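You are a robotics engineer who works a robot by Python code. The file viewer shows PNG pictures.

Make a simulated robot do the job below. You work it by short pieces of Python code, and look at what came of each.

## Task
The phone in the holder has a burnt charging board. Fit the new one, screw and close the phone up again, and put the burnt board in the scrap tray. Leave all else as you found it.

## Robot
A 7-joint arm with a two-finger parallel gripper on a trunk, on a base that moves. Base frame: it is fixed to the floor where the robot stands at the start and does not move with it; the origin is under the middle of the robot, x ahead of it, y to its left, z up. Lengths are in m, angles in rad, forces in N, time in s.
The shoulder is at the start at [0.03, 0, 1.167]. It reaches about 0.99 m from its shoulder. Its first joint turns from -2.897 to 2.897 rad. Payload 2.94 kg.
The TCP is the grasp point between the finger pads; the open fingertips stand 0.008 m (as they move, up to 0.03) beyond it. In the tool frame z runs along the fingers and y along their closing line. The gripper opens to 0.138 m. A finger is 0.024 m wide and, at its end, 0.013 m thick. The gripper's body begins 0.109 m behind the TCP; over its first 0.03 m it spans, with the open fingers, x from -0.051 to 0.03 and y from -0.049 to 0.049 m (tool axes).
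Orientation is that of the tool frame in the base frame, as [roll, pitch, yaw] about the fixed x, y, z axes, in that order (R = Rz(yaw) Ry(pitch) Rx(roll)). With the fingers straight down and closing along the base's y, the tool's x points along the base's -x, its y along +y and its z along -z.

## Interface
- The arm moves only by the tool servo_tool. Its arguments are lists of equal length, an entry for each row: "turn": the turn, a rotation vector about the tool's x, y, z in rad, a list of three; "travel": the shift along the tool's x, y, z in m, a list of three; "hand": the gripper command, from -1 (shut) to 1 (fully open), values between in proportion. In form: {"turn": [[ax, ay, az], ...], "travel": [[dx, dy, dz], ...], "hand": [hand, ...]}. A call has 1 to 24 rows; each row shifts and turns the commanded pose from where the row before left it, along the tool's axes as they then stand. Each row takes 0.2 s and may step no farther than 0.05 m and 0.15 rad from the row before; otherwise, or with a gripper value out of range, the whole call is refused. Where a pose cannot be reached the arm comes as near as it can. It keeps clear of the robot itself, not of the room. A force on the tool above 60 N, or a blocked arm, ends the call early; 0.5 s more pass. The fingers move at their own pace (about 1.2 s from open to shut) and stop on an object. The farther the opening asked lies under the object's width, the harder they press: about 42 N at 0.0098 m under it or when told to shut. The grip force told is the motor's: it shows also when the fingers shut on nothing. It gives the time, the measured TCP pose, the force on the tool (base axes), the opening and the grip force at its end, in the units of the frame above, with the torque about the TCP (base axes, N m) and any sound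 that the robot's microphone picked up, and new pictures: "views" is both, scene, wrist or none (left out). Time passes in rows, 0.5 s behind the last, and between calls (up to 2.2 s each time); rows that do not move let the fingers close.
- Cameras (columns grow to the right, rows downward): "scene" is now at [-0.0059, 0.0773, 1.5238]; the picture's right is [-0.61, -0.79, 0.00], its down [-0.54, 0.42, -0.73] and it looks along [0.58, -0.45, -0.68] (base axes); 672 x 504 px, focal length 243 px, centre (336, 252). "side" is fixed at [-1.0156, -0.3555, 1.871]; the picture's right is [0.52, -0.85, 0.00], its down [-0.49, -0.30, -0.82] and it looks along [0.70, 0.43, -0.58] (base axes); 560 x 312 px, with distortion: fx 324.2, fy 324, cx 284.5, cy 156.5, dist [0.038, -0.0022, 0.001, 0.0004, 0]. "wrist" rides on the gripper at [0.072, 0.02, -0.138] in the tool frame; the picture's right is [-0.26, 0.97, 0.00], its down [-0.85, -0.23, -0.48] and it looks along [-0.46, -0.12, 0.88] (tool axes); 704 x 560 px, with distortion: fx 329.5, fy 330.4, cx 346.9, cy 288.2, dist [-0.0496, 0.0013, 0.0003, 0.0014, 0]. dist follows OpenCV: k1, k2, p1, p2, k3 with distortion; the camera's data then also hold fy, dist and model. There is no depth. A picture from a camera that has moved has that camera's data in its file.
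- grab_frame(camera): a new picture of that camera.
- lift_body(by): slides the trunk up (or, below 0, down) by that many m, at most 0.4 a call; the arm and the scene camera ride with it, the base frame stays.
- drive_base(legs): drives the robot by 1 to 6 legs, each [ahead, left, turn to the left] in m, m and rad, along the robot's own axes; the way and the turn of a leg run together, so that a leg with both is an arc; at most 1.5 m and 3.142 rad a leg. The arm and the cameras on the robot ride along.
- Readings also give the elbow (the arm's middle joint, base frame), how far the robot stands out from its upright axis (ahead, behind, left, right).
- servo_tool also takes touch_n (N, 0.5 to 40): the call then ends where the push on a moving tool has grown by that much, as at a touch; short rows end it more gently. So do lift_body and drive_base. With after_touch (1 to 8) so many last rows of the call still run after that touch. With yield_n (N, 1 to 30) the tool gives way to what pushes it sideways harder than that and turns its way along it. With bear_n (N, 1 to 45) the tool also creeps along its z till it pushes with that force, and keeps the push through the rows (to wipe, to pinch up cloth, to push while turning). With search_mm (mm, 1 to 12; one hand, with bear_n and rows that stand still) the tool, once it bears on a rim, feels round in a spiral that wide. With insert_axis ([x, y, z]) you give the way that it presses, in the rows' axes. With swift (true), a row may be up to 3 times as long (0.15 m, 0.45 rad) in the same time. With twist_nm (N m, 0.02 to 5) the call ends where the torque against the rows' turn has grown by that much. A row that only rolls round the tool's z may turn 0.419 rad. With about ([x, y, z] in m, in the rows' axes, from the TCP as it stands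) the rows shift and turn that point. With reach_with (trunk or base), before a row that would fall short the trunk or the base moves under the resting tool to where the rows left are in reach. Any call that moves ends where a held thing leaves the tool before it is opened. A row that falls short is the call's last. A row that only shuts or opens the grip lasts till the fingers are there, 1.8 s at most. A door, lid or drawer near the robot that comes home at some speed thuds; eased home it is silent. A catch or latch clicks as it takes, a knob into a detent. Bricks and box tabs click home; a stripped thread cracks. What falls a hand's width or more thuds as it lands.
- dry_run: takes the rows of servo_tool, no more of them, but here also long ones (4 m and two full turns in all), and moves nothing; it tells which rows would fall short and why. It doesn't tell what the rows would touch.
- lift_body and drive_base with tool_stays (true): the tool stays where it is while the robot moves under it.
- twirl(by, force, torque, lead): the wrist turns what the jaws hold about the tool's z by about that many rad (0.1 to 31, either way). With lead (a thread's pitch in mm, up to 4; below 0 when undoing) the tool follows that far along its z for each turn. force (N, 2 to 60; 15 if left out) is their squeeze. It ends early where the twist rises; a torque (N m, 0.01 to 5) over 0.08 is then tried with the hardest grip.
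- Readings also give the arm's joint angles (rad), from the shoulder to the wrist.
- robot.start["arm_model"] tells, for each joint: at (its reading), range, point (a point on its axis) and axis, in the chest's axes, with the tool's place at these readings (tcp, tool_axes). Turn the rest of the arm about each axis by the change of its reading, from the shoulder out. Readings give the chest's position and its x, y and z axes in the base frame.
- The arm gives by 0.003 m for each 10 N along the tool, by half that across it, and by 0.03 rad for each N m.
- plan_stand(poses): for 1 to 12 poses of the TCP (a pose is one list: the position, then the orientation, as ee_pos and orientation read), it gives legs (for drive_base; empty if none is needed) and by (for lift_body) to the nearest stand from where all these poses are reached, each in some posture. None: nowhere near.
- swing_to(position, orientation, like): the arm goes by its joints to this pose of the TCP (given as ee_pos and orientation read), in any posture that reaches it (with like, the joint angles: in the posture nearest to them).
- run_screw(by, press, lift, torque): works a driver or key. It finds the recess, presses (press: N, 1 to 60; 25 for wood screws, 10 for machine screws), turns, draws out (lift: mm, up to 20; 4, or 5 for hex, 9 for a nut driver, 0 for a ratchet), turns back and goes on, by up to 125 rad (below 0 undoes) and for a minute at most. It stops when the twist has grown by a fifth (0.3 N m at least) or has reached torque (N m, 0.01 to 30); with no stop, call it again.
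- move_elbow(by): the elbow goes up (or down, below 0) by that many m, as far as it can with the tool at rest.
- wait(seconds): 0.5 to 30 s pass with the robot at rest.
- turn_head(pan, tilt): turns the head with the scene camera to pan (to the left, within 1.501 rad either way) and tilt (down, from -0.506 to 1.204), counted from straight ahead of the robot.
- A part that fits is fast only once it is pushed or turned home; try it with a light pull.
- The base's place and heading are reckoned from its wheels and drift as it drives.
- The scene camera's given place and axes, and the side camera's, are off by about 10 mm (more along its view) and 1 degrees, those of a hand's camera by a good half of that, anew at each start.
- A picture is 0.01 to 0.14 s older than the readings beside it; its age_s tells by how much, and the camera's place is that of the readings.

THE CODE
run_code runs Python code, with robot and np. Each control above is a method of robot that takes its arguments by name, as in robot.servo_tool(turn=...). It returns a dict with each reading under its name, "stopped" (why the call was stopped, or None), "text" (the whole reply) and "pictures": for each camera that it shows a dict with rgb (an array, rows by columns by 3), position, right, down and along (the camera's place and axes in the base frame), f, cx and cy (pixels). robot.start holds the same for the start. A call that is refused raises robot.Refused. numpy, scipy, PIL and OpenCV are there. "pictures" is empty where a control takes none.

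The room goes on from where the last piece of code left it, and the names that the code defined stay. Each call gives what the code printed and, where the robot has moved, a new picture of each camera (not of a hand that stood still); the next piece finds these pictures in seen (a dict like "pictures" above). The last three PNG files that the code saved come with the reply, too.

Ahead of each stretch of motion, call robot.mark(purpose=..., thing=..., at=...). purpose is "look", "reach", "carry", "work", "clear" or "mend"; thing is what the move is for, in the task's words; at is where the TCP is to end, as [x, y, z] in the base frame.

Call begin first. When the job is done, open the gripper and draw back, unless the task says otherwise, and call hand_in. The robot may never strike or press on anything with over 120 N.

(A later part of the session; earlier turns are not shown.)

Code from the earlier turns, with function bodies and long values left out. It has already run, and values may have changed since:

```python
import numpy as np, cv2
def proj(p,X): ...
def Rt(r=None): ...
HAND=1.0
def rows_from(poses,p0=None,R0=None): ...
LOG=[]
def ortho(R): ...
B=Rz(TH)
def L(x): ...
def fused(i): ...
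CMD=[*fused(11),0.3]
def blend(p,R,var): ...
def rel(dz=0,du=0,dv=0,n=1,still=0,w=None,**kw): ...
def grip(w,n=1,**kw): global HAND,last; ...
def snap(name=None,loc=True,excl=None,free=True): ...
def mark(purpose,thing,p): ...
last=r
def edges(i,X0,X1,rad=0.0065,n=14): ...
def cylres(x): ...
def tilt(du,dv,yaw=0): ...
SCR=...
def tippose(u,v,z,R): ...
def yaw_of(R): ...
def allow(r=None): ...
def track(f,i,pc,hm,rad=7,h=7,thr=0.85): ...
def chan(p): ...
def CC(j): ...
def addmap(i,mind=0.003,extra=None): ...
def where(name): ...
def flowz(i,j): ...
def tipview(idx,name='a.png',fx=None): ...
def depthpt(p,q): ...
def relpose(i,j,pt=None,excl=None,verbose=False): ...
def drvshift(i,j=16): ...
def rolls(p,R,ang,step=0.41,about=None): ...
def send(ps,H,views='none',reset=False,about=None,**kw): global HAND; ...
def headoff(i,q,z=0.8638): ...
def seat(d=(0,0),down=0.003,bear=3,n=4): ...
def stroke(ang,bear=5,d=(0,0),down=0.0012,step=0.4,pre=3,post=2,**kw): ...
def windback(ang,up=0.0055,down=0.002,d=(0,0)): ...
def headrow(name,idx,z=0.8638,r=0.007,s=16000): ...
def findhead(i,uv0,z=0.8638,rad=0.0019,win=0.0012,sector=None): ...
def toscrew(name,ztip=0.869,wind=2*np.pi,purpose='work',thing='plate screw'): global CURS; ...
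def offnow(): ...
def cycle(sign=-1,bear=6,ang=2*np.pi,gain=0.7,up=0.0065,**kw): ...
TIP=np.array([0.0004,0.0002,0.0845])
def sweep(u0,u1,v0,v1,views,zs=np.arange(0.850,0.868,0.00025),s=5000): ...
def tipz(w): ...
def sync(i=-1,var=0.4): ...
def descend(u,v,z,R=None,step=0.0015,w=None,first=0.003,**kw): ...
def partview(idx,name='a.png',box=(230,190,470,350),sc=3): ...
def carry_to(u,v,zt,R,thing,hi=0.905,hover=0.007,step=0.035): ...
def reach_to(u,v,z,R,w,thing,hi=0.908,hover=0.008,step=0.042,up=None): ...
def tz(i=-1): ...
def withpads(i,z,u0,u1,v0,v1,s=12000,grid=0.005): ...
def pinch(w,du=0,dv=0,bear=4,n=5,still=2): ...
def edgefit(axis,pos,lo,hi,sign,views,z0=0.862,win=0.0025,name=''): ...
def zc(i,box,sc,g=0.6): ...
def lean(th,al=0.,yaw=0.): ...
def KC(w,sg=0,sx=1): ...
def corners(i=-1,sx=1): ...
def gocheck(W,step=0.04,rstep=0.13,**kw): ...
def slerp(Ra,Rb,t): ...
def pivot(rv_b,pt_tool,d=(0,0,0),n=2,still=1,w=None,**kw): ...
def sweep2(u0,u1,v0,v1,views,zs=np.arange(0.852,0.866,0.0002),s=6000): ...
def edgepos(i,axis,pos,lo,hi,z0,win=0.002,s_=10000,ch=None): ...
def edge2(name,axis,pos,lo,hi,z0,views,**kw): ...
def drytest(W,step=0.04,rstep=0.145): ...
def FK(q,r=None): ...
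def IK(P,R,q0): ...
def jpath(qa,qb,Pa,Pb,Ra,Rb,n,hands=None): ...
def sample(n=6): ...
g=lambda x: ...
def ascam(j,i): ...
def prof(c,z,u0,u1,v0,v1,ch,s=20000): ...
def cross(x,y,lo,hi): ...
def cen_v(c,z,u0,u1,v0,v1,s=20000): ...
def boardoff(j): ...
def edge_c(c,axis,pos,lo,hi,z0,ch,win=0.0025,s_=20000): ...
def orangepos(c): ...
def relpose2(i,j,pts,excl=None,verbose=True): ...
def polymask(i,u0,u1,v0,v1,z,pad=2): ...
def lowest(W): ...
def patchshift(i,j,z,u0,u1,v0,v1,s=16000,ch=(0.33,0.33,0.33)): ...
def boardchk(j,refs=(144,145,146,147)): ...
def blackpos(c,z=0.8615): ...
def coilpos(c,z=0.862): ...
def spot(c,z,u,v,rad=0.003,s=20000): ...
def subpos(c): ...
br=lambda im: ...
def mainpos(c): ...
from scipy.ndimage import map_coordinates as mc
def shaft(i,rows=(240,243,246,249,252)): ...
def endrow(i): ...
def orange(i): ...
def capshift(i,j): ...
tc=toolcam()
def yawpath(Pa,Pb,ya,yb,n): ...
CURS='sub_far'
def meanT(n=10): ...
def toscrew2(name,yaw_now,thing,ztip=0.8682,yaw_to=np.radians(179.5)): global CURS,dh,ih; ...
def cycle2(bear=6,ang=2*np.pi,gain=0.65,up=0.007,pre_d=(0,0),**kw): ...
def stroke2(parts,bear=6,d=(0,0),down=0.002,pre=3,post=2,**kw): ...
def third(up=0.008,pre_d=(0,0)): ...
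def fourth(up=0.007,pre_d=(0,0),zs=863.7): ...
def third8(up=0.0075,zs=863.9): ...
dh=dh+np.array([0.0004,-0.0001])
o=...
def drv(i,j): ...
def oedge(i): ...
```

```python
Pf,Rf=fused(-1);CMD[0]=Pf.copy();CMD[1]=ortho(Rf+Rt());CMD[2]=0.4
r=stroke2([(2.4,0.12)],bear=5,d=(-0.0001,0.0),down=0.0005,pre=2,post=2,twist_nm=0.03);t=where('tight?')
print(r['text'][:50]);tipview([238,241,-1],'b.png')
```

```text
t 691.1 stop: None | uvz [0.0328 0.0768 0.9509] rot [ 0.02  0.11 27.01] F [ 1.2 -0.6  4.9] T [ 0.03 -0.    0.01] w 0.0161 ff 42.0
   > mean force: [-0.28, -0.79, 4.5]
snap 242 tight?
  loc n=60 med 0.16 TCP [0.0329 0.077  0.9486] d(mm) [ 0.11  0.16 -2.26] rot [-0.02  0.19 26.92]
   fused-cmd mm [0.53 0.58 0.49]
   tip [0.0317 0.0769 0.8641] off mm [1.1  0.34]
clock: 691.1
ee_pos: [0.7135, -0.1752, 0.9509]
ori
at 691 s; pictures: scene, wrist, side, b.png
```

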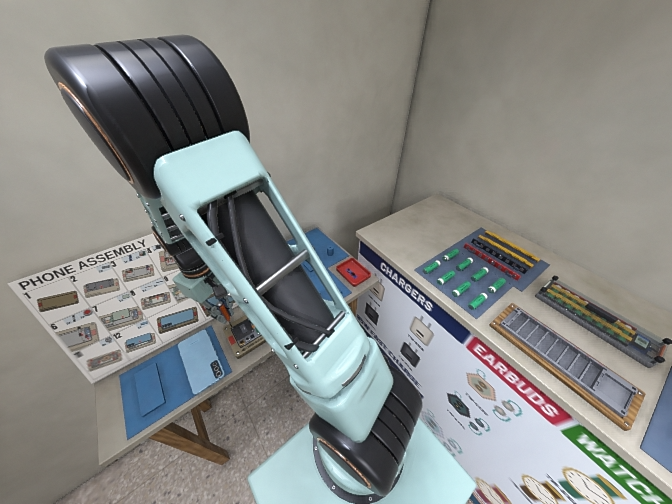

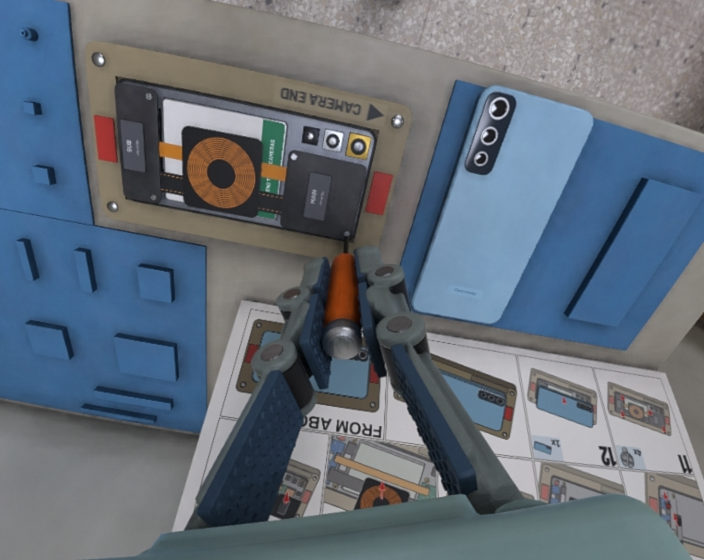

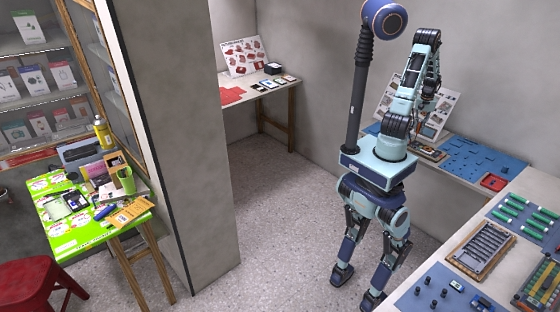

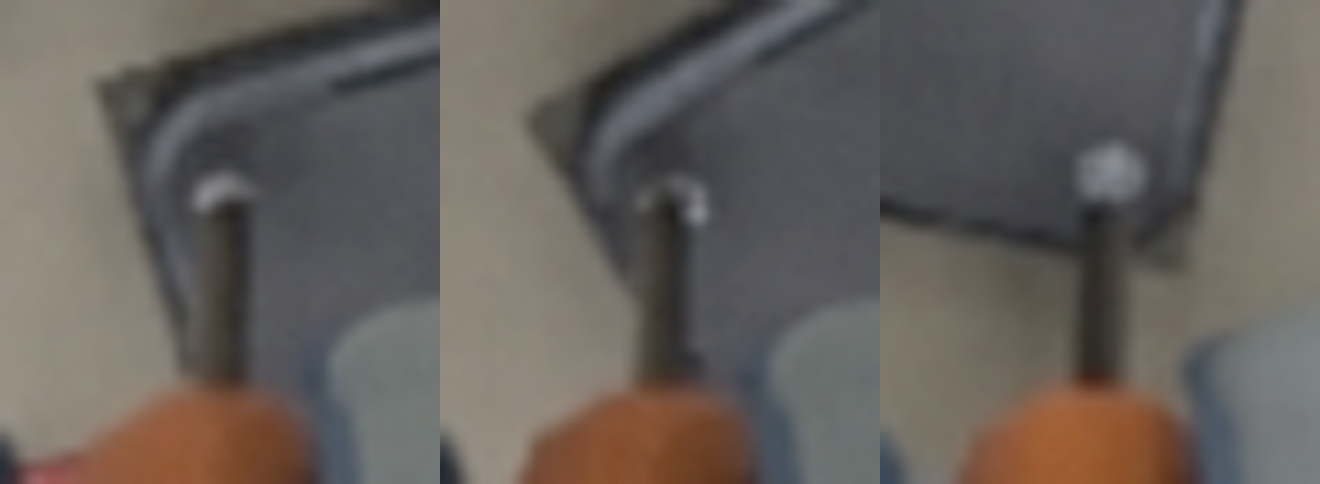

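```python
TIP[:]=[0.00025,0.0005,0.0848]
def tipxy(i): 
    P,R=fused(i);return L(P+R@TIP)
for i in (212,235,237,238): print(i,tipxy(i).round(5))
HC=(tipxy(235)+tipxy(237)+tipxy(238))[:2]/3
e=tipxy(-1)[:2]-HC;print('err',e*1000)
r=seat(d=-e*0.75,down=0.0,bear=4,n=2);snap('slid');print('err',(tipxy(-1)[:2]-HC)*1000,tipxy(-1)[2])
tipview([237,242,-1],'b.png')
```

```text
212 [-0.0314 -0.0585  0.8627]
235 [0.0306 0.0765 0.8628]
237 [0.0307 0.0769 0.8627]
238 [0.0306 0.0764 0.8626]
err [1.5384 0.6108]
t 692.1 stop: None | uvz [0.0307 0.0771 0.9491] rot [ 0.02  0.   26.9 ] F [0.5 0.9 4.8] T [ 0.03 -0.07  0.02] w 0.0161 ff 41.4
   > mean force: [0.96, -0.12, 3.91]
snap 243 slid
  loc n=60 med 0.18 TCP [0.0319 0.0768 0.9486] d(mm) [ 1.18 -0.29 -0.49] rot [-0.03  0.06 26.94]
   fused-cmd mm [0.7  0.8  0.46]
err [0.7243 0.4494] 0.863815005633978
at 692 s; pictures: scene, wrist, side, b.png
```

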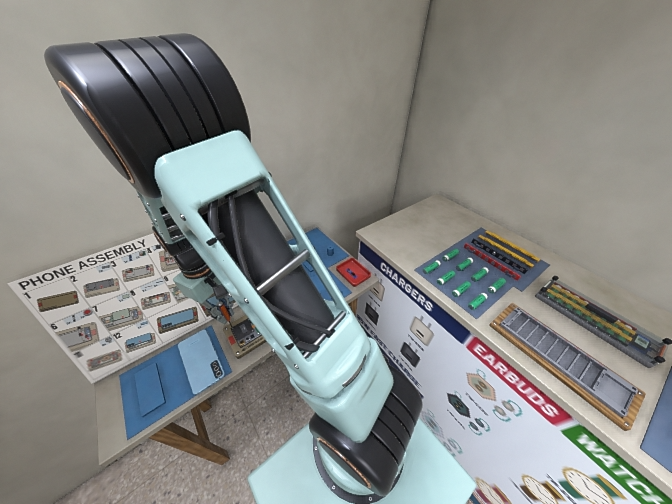

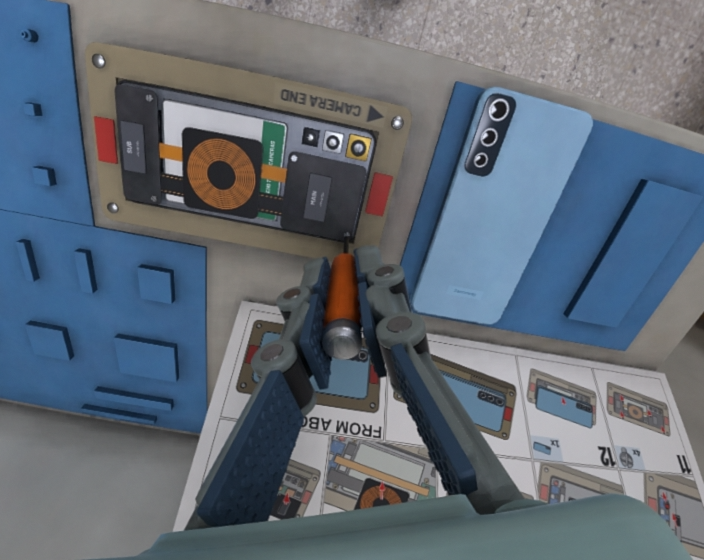

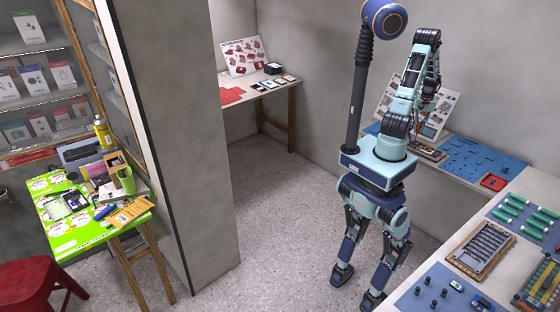

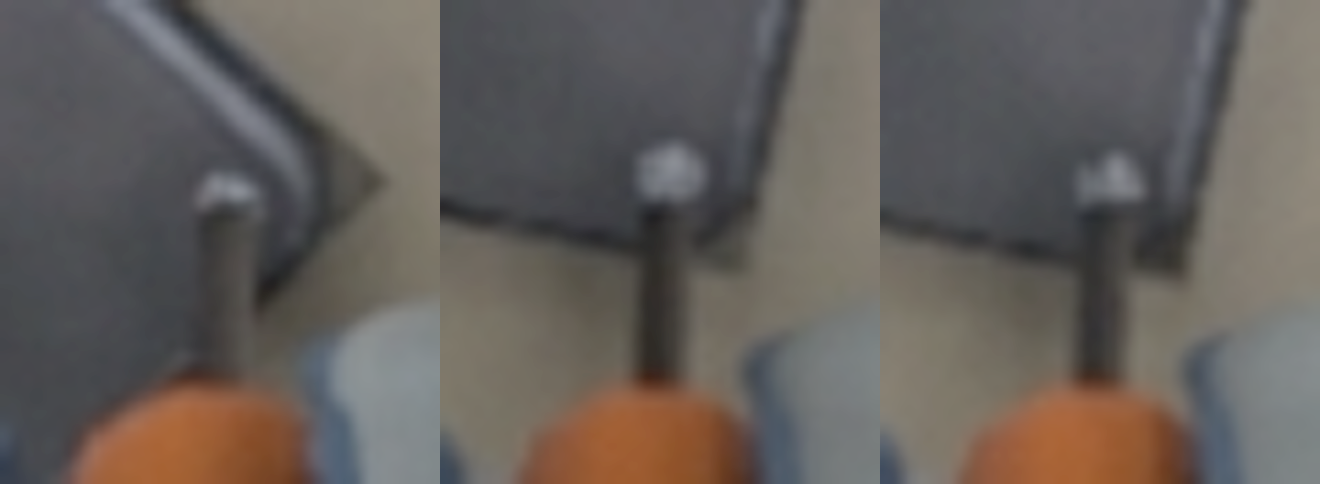

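```python
r=stroke2([(1.68,0.12)],bear=5,d=(-0.0004,-0.0004),down=0.0,pre=2,post=2,twist_nm=0.03);snap('turn');print('err',(tipxy(-1)[:2]-HC)*1000,tipxy(-1)[2])
tipview([237,243,-1],'b.png')
```

```text
t 697.5 stop: None | uvz [0.0309 0.0764 0.9486] rot [ -0.15   0.11 -69.31] F [0.2 0.5 4. ] T [0.03 0.01 0.03] w 0.0161 ff 41.6
   > mean force: [0.04, -0.13, 4.15]
snap 244 turn
  loc n=47 med 0.19 TCP [0.0308 0.0758 0.9485] d(mm) [-0.12 -0.62 -0.13] rot [ -0.13   0.12 -69.27]
   fused-cmd mm [0.83 0.28 0.32]
err [ 0.2728 -0.3009] 0.8636672792372097
at 698 s; pictures: scene, wrist, side, b.png
```

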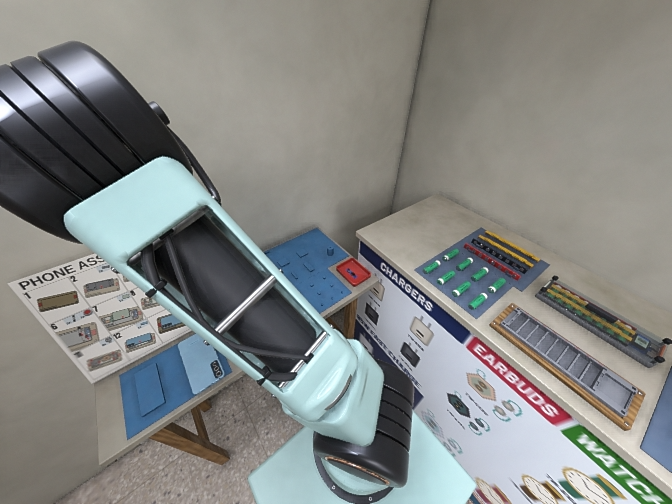

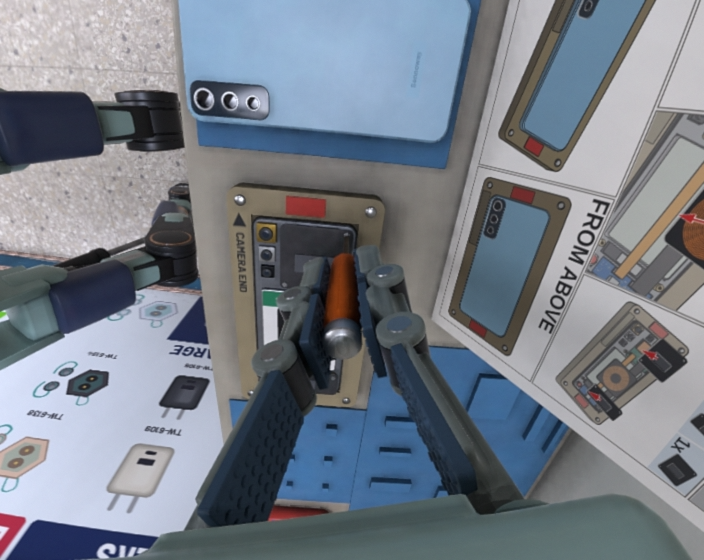

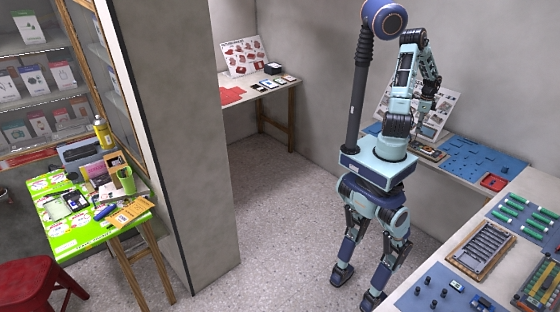

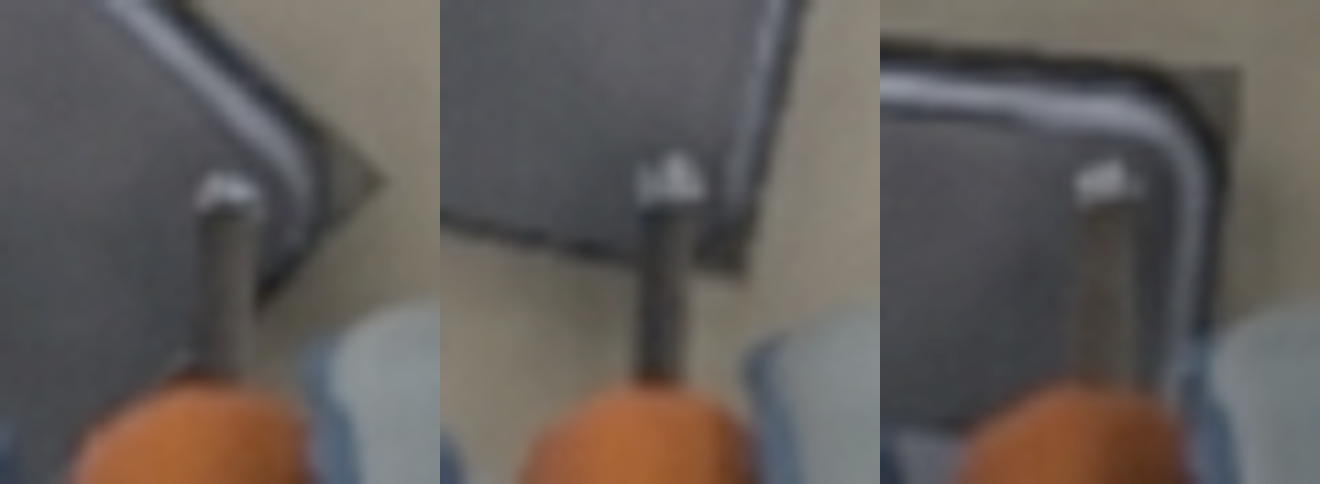

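```python
r=stroke2([(1.68,0.12)],bear=6.5,d=(-0.00025,0.00025),down=0.0,pre=2,post=2,twist_nm=0.03);snap('turn');print('err',(tipxy(-1)[:2]-HC)*1000,tipxy(-1)[2])
tipview([238,244,-1],'b.png')
```

```text
t 701.8 stop: None | uvz [0.0292 0.0766 0.9483] rot [  -0.15    0.17 -165.8 ] F [-0.6  0.9  6.2] T [ 0.06 -0.   -0.01] w 0.0161 ff 41.9
   > mean force: [0.14, 0.49, 6.26]
snap 245 turn
  loc n=28 med 0.38 TCP [0.03   0.0771 0.9485] d(mm) [0.79 0.55 0.24] rot [  -0.12    0.22 -165.87]
   fused-cmd mm [0.25 0.56 0.39]
err [-0.0552  0.3955] 0.8637418288446501
at 702 s; pictures: scene, wrist, side, b.png
```

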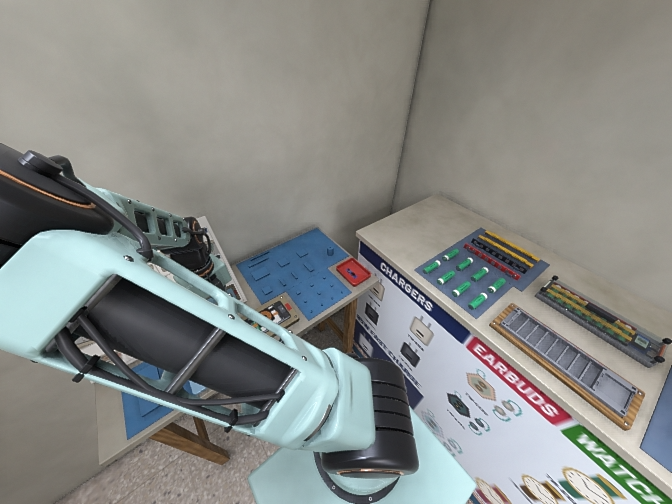

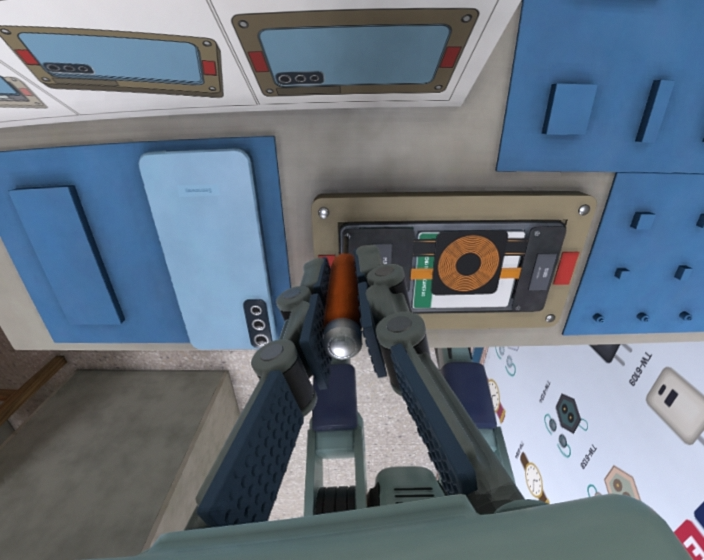

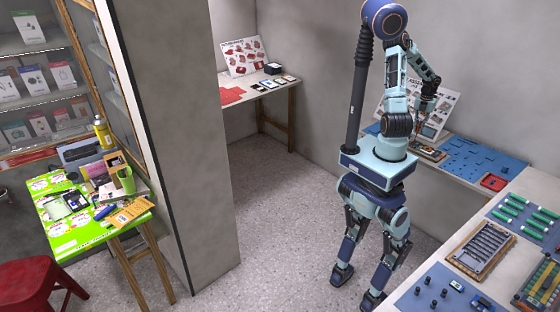

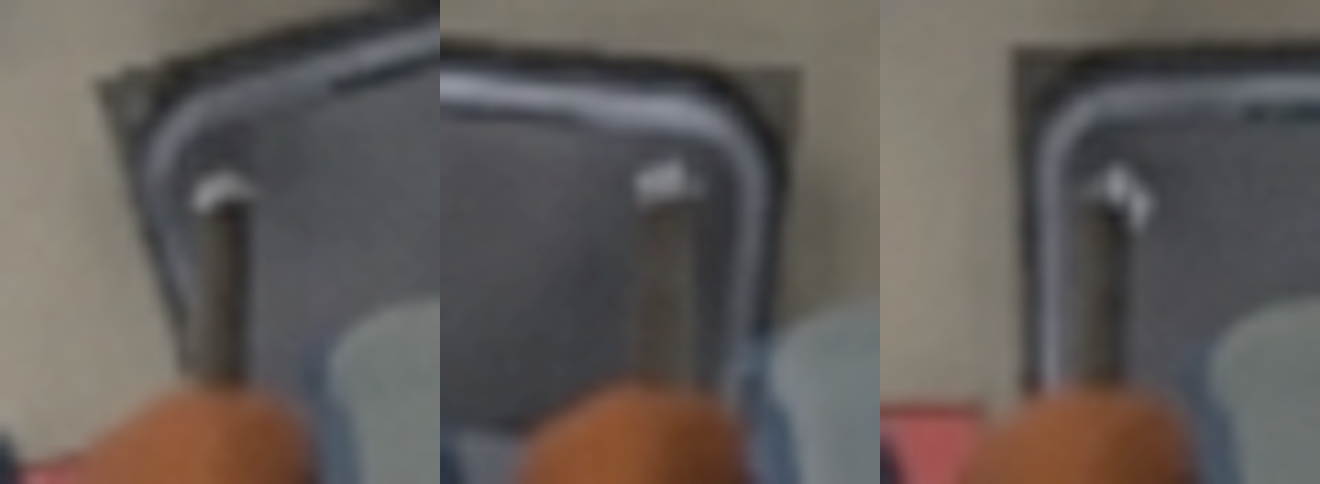

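```python
print(last['joint angles'],last.get("joints allow a turn about the tool's z of"))
ps=rolls(CMD[0],CMD[1],-2*np.pi,0.4);T,V=rows_from([(p+R@TIP,R) for p,R in ps],CMD[0]+CMD[1]@TIP,CMD[1])
T=[[0. if abs(x)<1e-9 else x for x in t] for t in T];V=[[0.,0.,0.] for t in V]
print(robot.dry_run(turn=T,travel=V,hand=[HAND]*len(T))['text'])
for i in (240,242,243,244,245): print(i,tipxy(i)[2].round(5),round(orange(i),2),round(oedge(i),2))
```

```text
[-0.895, 0.675, -0.867, 1.972, 0.709, 0.826, 2.519] [0.873, -6.283]
every row is in reach
240 0.86377 252.93 317.8
242 0.86384 252.93 317.84
243 0.86382 252.88 317.8
244 0.86367 252.97 317.65
245 0.86374 252.93 317.51
at 702 s; pictures: scene, wrist, side
```

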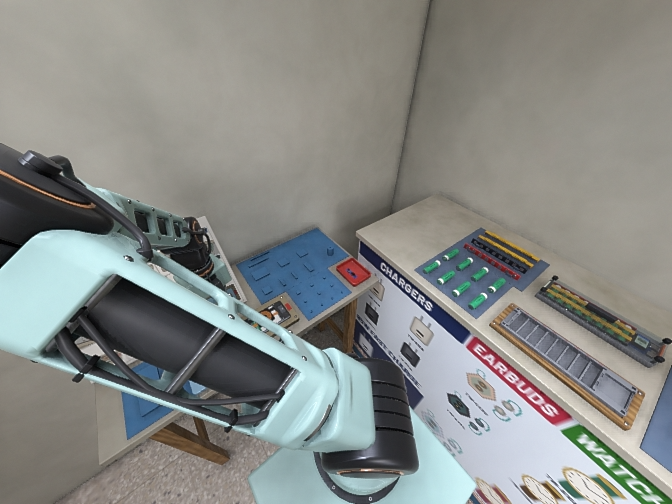

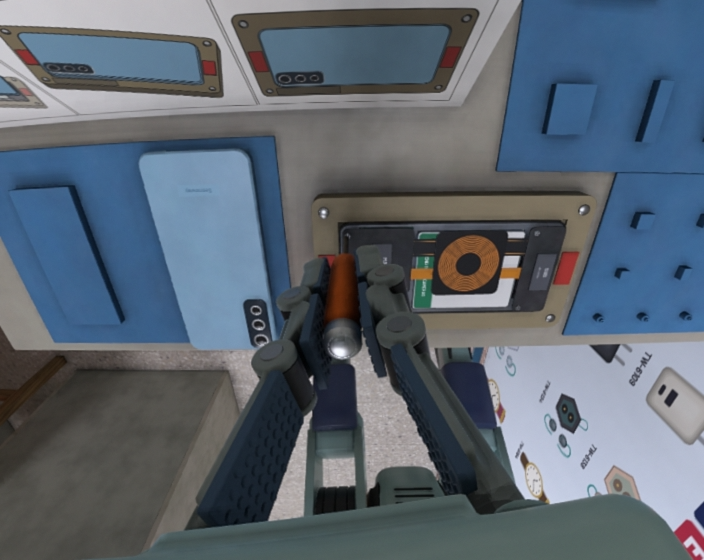

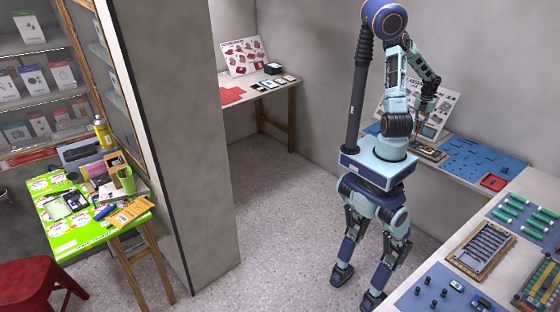

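```python
mark('work','MAIN plate screw (far)',tippose(*SCR[CURS],0.8638,CMD[1]))
snap('before check');i0=len(LOG)-1
r=stroke(-2*np.pi,bear=6,d=(0,-0.0002),down=0.0,pre=1,post=2)
snap('after check');snap('after check b');print(r['joint angles'])
for a_ in (245,i0):
    for b_ in (-2,-1): print(relpose(a_,b_))
for i in (245,i0,-2,-1): print(i,tipxy(i).round(5),round(orange(i),2),round(oedge(i),2))
tipview([245,-1],'b.png')
```

```text
snap 246 before check
  loc n=28 med 0.39 TCP [0.03   0.0771 0.9485] d(mm) [0.79 0.56 0.24] rot [  -0.12    0.22 -165.87]
   fused-cmd mm [0.25 0.58 0.39]
t 706.1 stop: None | uvz [0.0304 0.0781 0.9481] rot [  -0.03    0.06 -165.8 ] F [ 0.8 -0.5  4.8] T [ 0.06 -0.1   0.02] w 0.0161 ff 41.7
   > mean force: [0.4, 1.03, 6.62]
snap 247 after check
  loc n=29 med 0.34 TCP [0.0308 0.0774 0.9487] d(mm) [ 0.43 -0.74  0.56] rot [  -0.04    0.07 -165.84]
   fused-cmd mm [1.1  1.   0.51]
snap 248 after check b
  loc n=29 med 0.34 TCP [0.0308 0.0774 0.9487] d(mm) [ 0.43 -0.75  0.55] rot [  -0.04    0.07 -165.84]
   fused-cmd mm [1.1  0.99 0.5 ]
[0.335, 0.597, 0.681, 1.969, -0.538, 0.761, -2.731]
[ 0.64 -0.05  0.38]
[ 0.64 -0.05  0.38]
[ 0.64 -0.04  0.37]
[ 0.64 -0.05  0.38]
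245 [0.0306 0.077  0.8637] 252.93 317.51
246 [0.0306 0.077  0.8637] 253.03 317.47
-2 [0.0313 0.077  0.8639] 252.87 317.48
-1 [0.0313 0.077  0.8639] 252.91 317.45
at 706 s; pictures: scene, wrist, side, b.png
```

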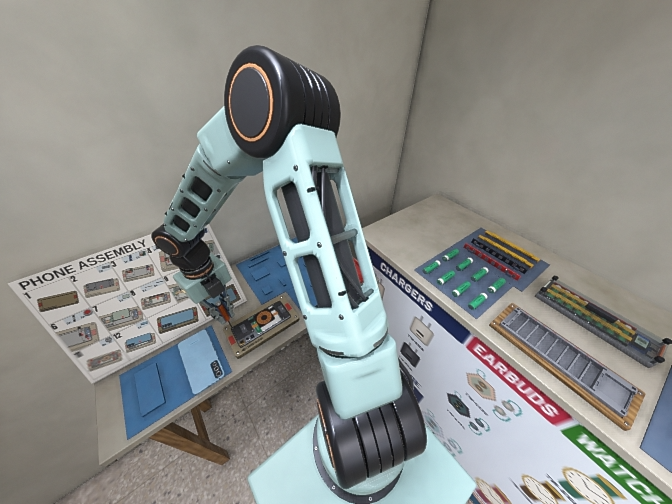

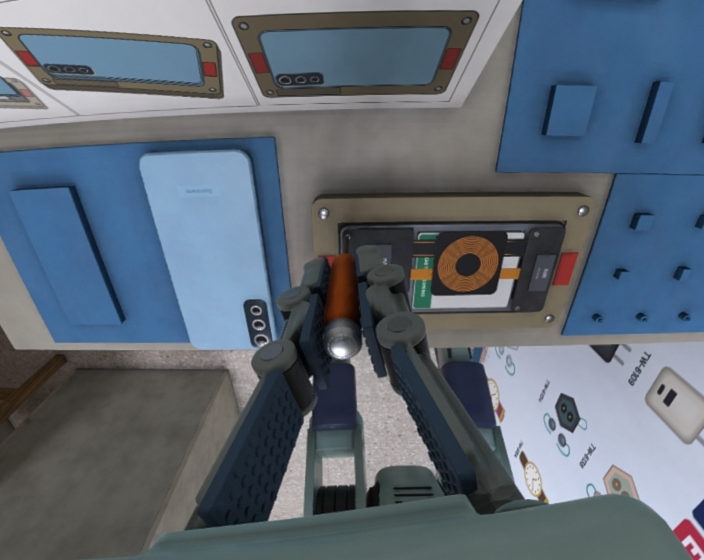

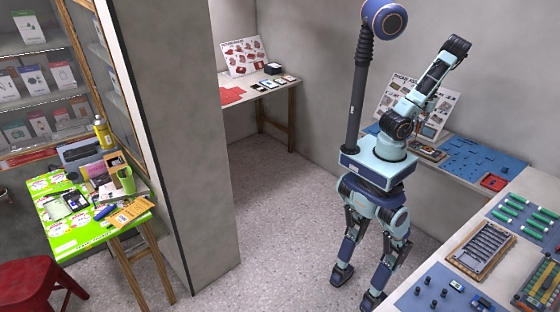

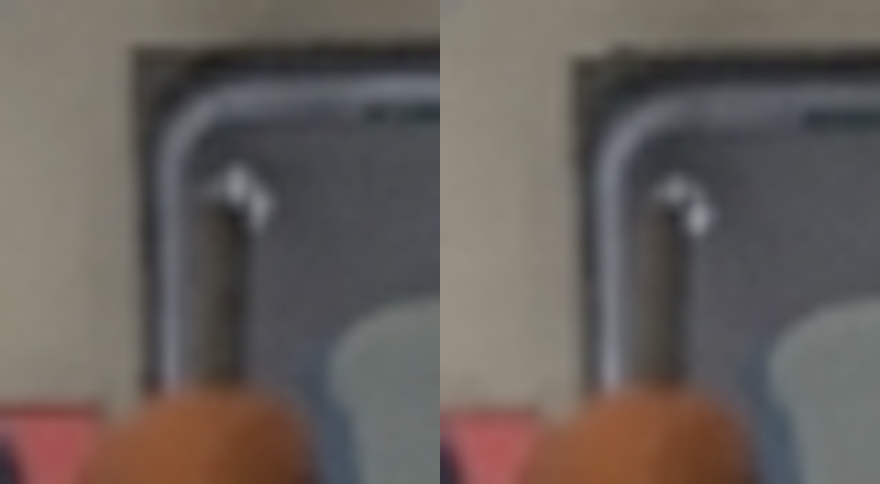

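```python
import linecache,re
ks=[k for k in linecache.cache if k.startswith('code')]
ks.sort(key=lambda k:int(k[4:]))
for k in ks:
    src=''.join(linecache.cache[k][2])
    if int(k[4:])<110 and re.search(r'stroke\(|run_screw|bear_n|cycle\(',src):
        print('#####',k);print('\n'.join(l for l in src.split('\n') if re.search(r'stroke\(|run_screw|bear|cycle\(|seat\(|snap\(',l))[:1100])
```

```text
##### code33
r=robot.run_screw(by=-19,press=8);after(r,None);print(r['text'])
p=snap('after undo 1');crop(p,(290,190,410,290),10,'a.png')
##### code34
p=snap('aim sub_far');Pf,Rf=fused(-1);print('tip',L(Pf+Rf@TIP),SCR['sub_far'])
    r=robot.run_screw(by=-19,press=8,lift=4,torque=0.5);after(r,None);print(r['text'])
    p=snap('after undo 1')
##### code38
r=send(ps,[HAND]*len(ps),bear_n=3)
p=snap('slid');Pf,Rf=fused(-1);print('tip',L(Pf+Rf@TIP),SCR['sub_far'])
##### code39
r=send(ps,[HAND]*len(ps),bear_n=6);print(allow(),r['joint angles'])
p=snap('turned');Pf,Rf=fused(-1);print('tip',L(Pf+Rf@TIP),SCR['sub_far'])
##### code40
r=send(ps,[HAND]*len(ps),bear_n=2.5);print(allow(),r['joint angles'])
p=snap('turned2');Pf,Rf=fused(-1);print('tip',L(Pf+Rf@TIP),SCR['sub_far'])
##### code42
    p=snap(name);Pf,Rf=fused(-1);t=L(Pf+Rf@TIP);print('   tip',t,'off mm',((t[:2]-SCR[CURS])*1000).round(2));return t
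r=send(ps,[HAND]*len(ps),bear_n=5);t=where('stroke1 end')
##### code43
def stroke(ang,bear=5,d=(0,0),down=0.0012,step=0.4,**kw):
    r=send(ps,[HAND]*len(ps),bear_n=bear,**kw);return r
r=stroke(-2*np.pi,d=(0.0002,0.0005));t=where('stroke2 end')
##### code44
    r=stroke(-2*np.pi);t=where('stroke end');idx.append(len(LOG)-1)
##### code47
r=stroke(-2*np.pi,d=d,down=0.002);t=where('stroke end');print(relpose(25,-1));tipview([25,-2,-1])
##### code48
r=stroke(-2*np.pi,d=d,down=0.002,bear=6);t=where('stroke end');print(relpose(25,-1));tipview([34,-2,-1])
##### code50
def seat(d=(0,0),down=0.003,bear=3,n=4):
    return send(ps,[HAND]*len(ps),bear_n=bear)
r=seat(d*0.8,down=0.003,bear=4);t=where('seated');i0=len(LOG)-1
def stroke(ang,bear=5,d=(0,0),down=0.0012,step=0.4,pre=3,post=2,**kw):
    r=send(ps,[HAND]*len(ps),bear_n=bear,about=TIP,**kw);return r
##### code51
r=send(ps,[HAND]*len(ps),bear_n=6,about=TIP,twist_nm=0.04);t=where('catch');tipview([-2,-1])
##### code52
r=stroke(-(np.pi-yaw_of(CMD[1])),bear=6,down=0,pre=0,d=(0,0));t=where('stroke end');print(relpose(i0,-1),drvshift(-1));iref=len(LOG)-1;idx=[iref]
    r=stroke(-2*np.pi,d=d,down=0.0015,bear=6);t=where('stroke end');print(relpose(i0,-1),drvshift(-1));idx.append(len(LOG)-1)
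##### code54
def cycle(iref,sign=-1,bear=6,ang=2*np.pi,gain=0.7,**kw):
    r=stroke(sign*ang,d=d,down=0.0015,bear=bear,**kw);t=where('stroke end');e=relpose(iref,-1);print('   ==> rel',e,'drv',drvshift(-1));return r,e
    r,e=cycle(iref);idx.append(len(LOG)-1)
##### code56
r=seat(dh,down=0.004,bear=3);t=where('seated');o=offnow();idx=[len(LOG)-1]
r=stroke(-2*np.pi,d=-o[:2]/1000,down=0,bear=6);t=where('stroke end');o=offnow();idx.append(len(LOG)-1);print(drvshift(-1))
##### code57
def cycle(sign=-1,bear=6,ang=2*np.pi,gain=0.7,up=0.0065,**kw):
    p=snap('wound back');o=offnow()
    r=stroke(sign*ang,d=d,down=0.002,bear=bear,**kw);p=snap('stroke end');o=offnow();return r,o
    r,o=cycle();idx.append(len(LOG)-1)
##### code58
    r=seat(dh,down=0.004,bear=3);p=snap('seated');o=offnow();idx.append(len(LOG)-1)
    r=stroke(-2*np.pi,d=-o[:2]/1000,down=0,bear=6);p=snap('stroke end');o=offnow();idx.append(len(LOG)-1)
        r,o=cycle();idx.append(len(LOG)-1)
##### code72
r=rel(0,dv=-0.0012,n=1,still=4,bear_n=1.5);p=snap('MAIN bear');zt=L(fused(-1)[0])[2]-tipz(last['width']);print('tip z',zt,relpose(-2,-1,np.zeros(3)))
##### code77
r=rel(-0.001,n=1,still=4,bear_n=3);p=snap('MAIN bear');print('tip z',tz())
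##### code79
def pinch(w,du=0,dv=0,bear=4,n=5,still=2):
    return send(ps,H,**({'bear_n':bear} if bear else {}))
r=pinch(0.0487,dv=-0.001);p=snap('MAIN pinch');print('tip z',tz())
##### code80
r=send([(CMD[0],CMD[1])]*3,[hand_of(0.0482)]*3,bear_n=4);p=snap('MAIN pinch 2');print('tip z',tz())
at 706 s; pictures: none, as the robot has not moved
```

```python
A_=[];b_=[]
for i in (235,237,238):
    P,R=fused(i);M=B.T@R;p=L(P+R@np.array([0,0,TIP[2]]))
    A_+=[[M[0,0],M[0,1],-1,0],[M[1,0],M[1,1],0,-1]];b_+=[-p[0],-p[1]]
x=np.linalg.lstsq(np.array(A_),np.array(b_),rcond=None)[0];print(x*1000)
TIP[:2]=x[:2];HC=x[2:]
def err(): 
    t=tipxy(-1);e=t[:2]-HC;print('   err mm',(e*1000).round(2),'z',round(t[2]*1000,2));return e,t[2]
e,z=err()
turned=0
for k in range(3):
    r=stroke2([(1.55,0.39)],bear=6,d=-e*(0.8 if z>0.8634 else 0.3),down=0.0,pre=1,post=1,twist_nm=0.03);turned+=1.55
    snap('seg');e,z=err()
    if r['stopped']: break
tipview([248,-3,-2,-1],'b.png')
```

```text
[ 0.248   0.2482 30.6102 76.6719]
   err mm [0.6  0.59] z 863.85
t 707.9 stop: None | uvz [0.0306 0.0782 0.9481] rot [ -0.03   0.17 105.51] F [0.1 0.7 4. ] T [ 0.   -0.04  0.  ] w 0.0161 ff 41.7
snap 249 seg
  loc n=45 med 0.13 TCP [0.0306 0.0769 0.9488] d(mm) [-0.02 -1.3   0.7 ] rot [ -0.06   0.14 105.7 ]
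   fused-cmd mm [0.85 0.84 0.65]
   err mm [-0.08 -0.28] z 864.0
t 709.4 stop: None | uvz [0.0304 0.0777 0.9485] rot [ 0.26  0.11 16.8 ] F [0.6 0.9 8. ] T [0.07 0.01 0.03] w 0.0161 ff 41.7
snap 250 seg
  loc n=61 med 0.20 TCP [0.0305 0.0763 0.9488] d(mm) [ 0.05 -1.37  0.35] rot [ 0.18 -0.05 17.58]
   fused-cmd mm [0.55 0.54 0.7 ]
   err mm [-0.47  0.1 ] z 864.05
t 711.0 stop: None | uvz [0.03   0.0777 0.9485] rot [ -0.03   0.23 -72.29] F [ 0.3 -0.3  7. ] T [ 0.07 -0.08 -0.03] w 0.0161 ff 41.8
snap 251 seg
  loc n=46 med 0.23 TCP [0.0307 0.0767 0.9485] d(mm) [ 0.67 -0.94  0.  ] rot [ -0.21   0.09 -71.55]
   fused-cmd mm [0.84 1.18 0.35]
   err mm [-0.13  0.41] z 863.7
at 711 s; pictures: scene, wrist, side, b.png
```

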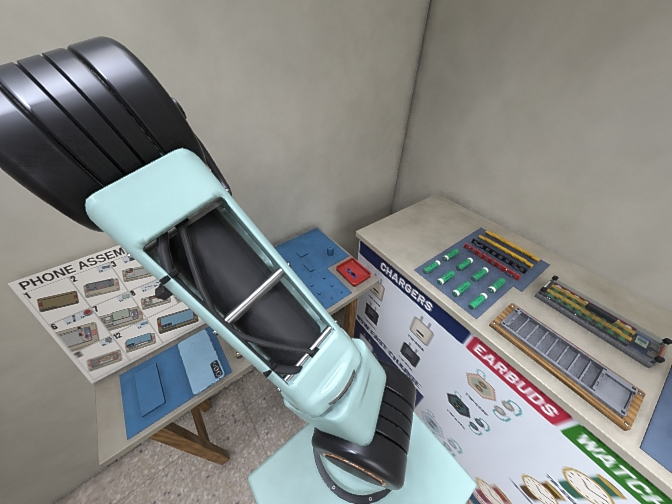

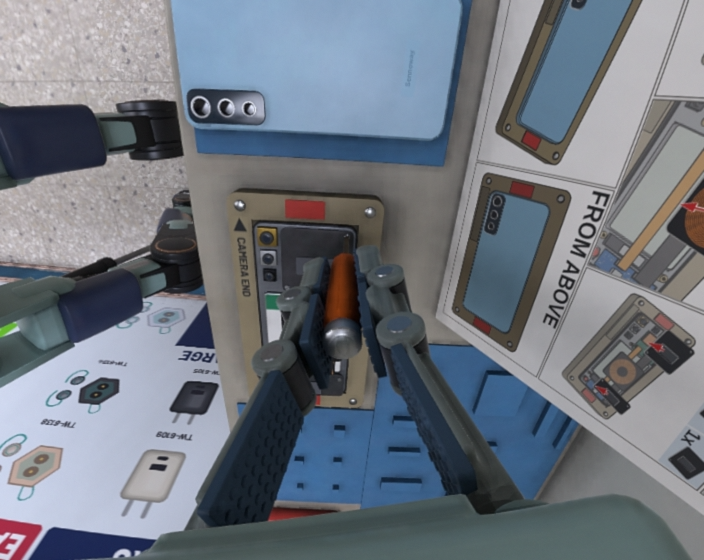

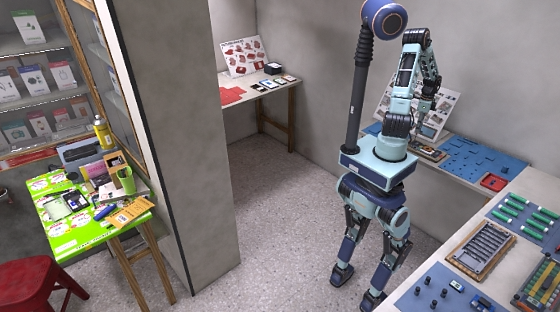

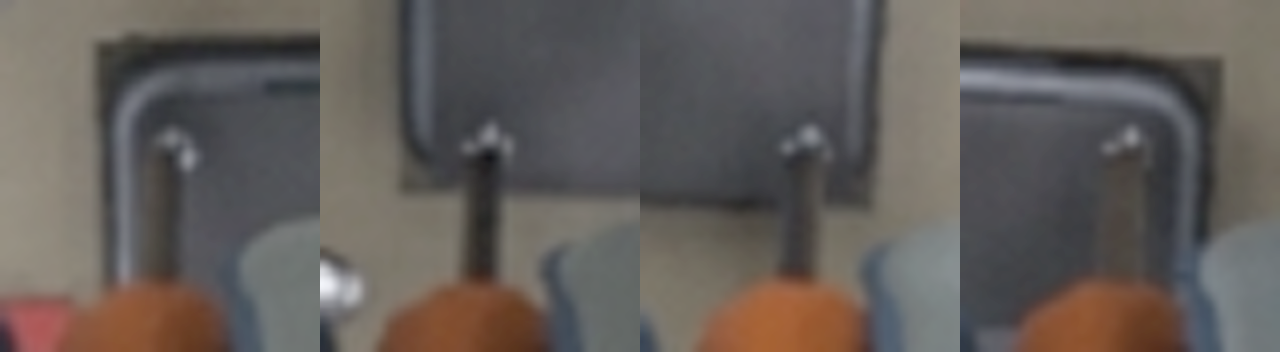

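```python
r=stroke2([(2.1,0.1)],bear=6,d=-e*0.7,down=0.0,pre=1,post=2,twist_nm=0.03);snap('seg');e,z=err()
tipview([238,245,251,-1],'b.png');print(r['joint angles'])
```

```text
t 717.6 stop: None | uvz [0.0299 0.0781 0.9484] rot [  0.09   0.06 167.61] F [-0.   0.8  4.9] T [ 0.07 -0.02 -0.02] w 0.0161 ff 41.7
   > mean force: [0.07, 0.76, 6.47]
snap 252 seg
  loc n=30 med 0.32 TCP [0.0304 0.0766 0.9485] d(mm) [ 0.53 -1.44  0.09] rot [  0.16   0.03 167.54]
   fused-cmd mm [0.53 0.74 0.34]
   err mm [-0.02 -0.58] z 863.69
[-0.913, 0.693, -0.892, 1.965, 0.724, 0.843, 2.972]
at 718 s; pictures: scene, wrist, side, b.png
```

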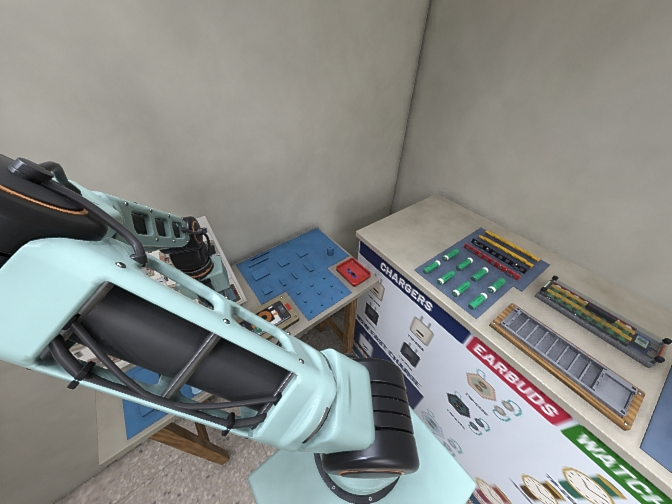

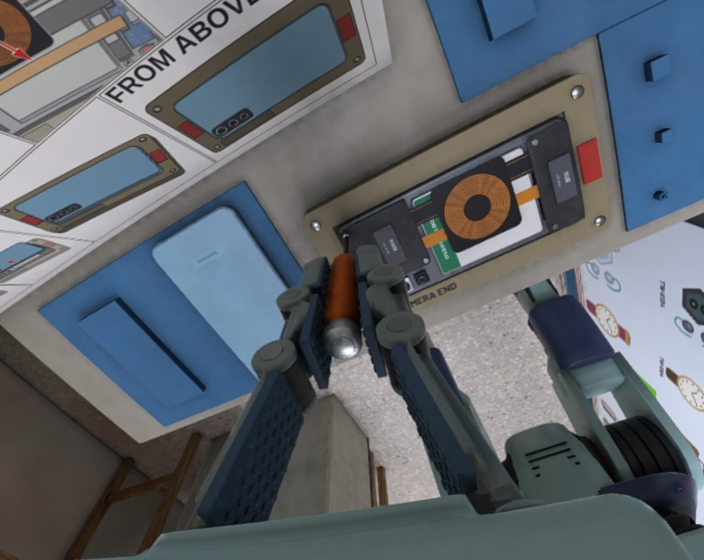

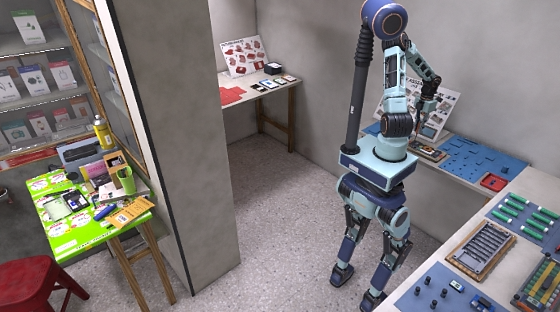

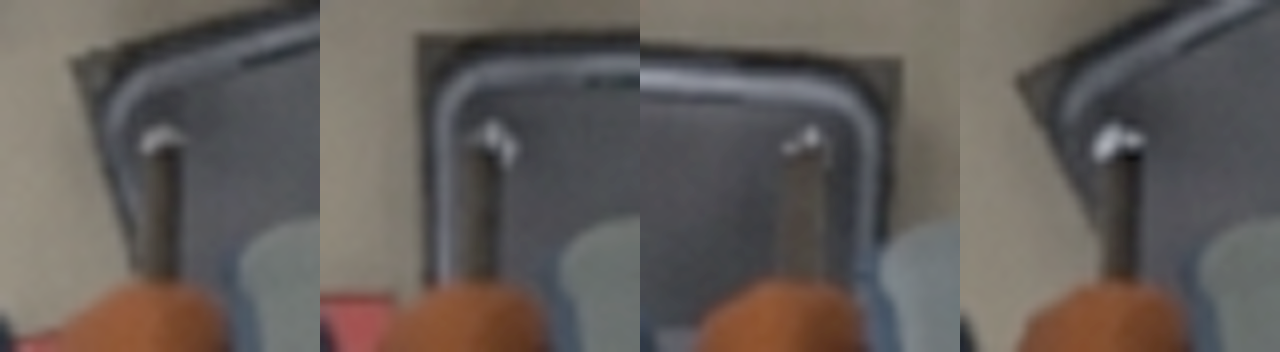

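```python
r=windback(-4.6,up=0.0065);snap('wound back');e,z=err()
if np.hypot(*e)<0.002 and z>0.8642:
    r=seat(d=-e*0.7,down=max(0.001,z-0.8639),bear=4,n=2);snap('seated');e,z=err()
tipview([252,-2,-1],'b.png')
```

```text
t 721.0 stop: None | uvz [0.03   0.0761 0.951 ] rot [ 0.03  0.   71.01] F [ 0.6 -0.3 -1.1] T [ 0.01 -0.03 -0.02] w 0.0161 ff 41.9
   meas-cmd mm [-0.43  0.36 -1.65]
snap 253 wound back
  loc n=43 med 0.12 TCP [0.0302 0.0758 0.9507] d(mm) [ 0.27 -0.29 -0.33] rot [-0.03  0.06 71.05]
   fused-cmd mm [ 0.02 -0.08 -1.3 ]
   err mm [-0.68 -1.13] z 865.87
t 721.9 stop: None | uvz [0.031  0.0763 0.9475] rot [ 0.15  0.17 70.78] F [ 0.  -1.   5.6] T [-0.02  0.08  0.01] w 0.0161 ff 41.4
   > mean force: [-0.86, -0.25, 6.31]
snap 254 seated
  loc n=44 med 0.13 TCP [0.0309 0.0765 0.9485] d(mm) [-0.14  0.14  1.01] rot [-0.04  0.12 70.9 ]
   fused-cmd mm [ 0.22 -0.22 -1.49]
   err mm [-0.03 -0.55] z 863.71
at 722 s; pictures: scene, wrist, side, b.png
```

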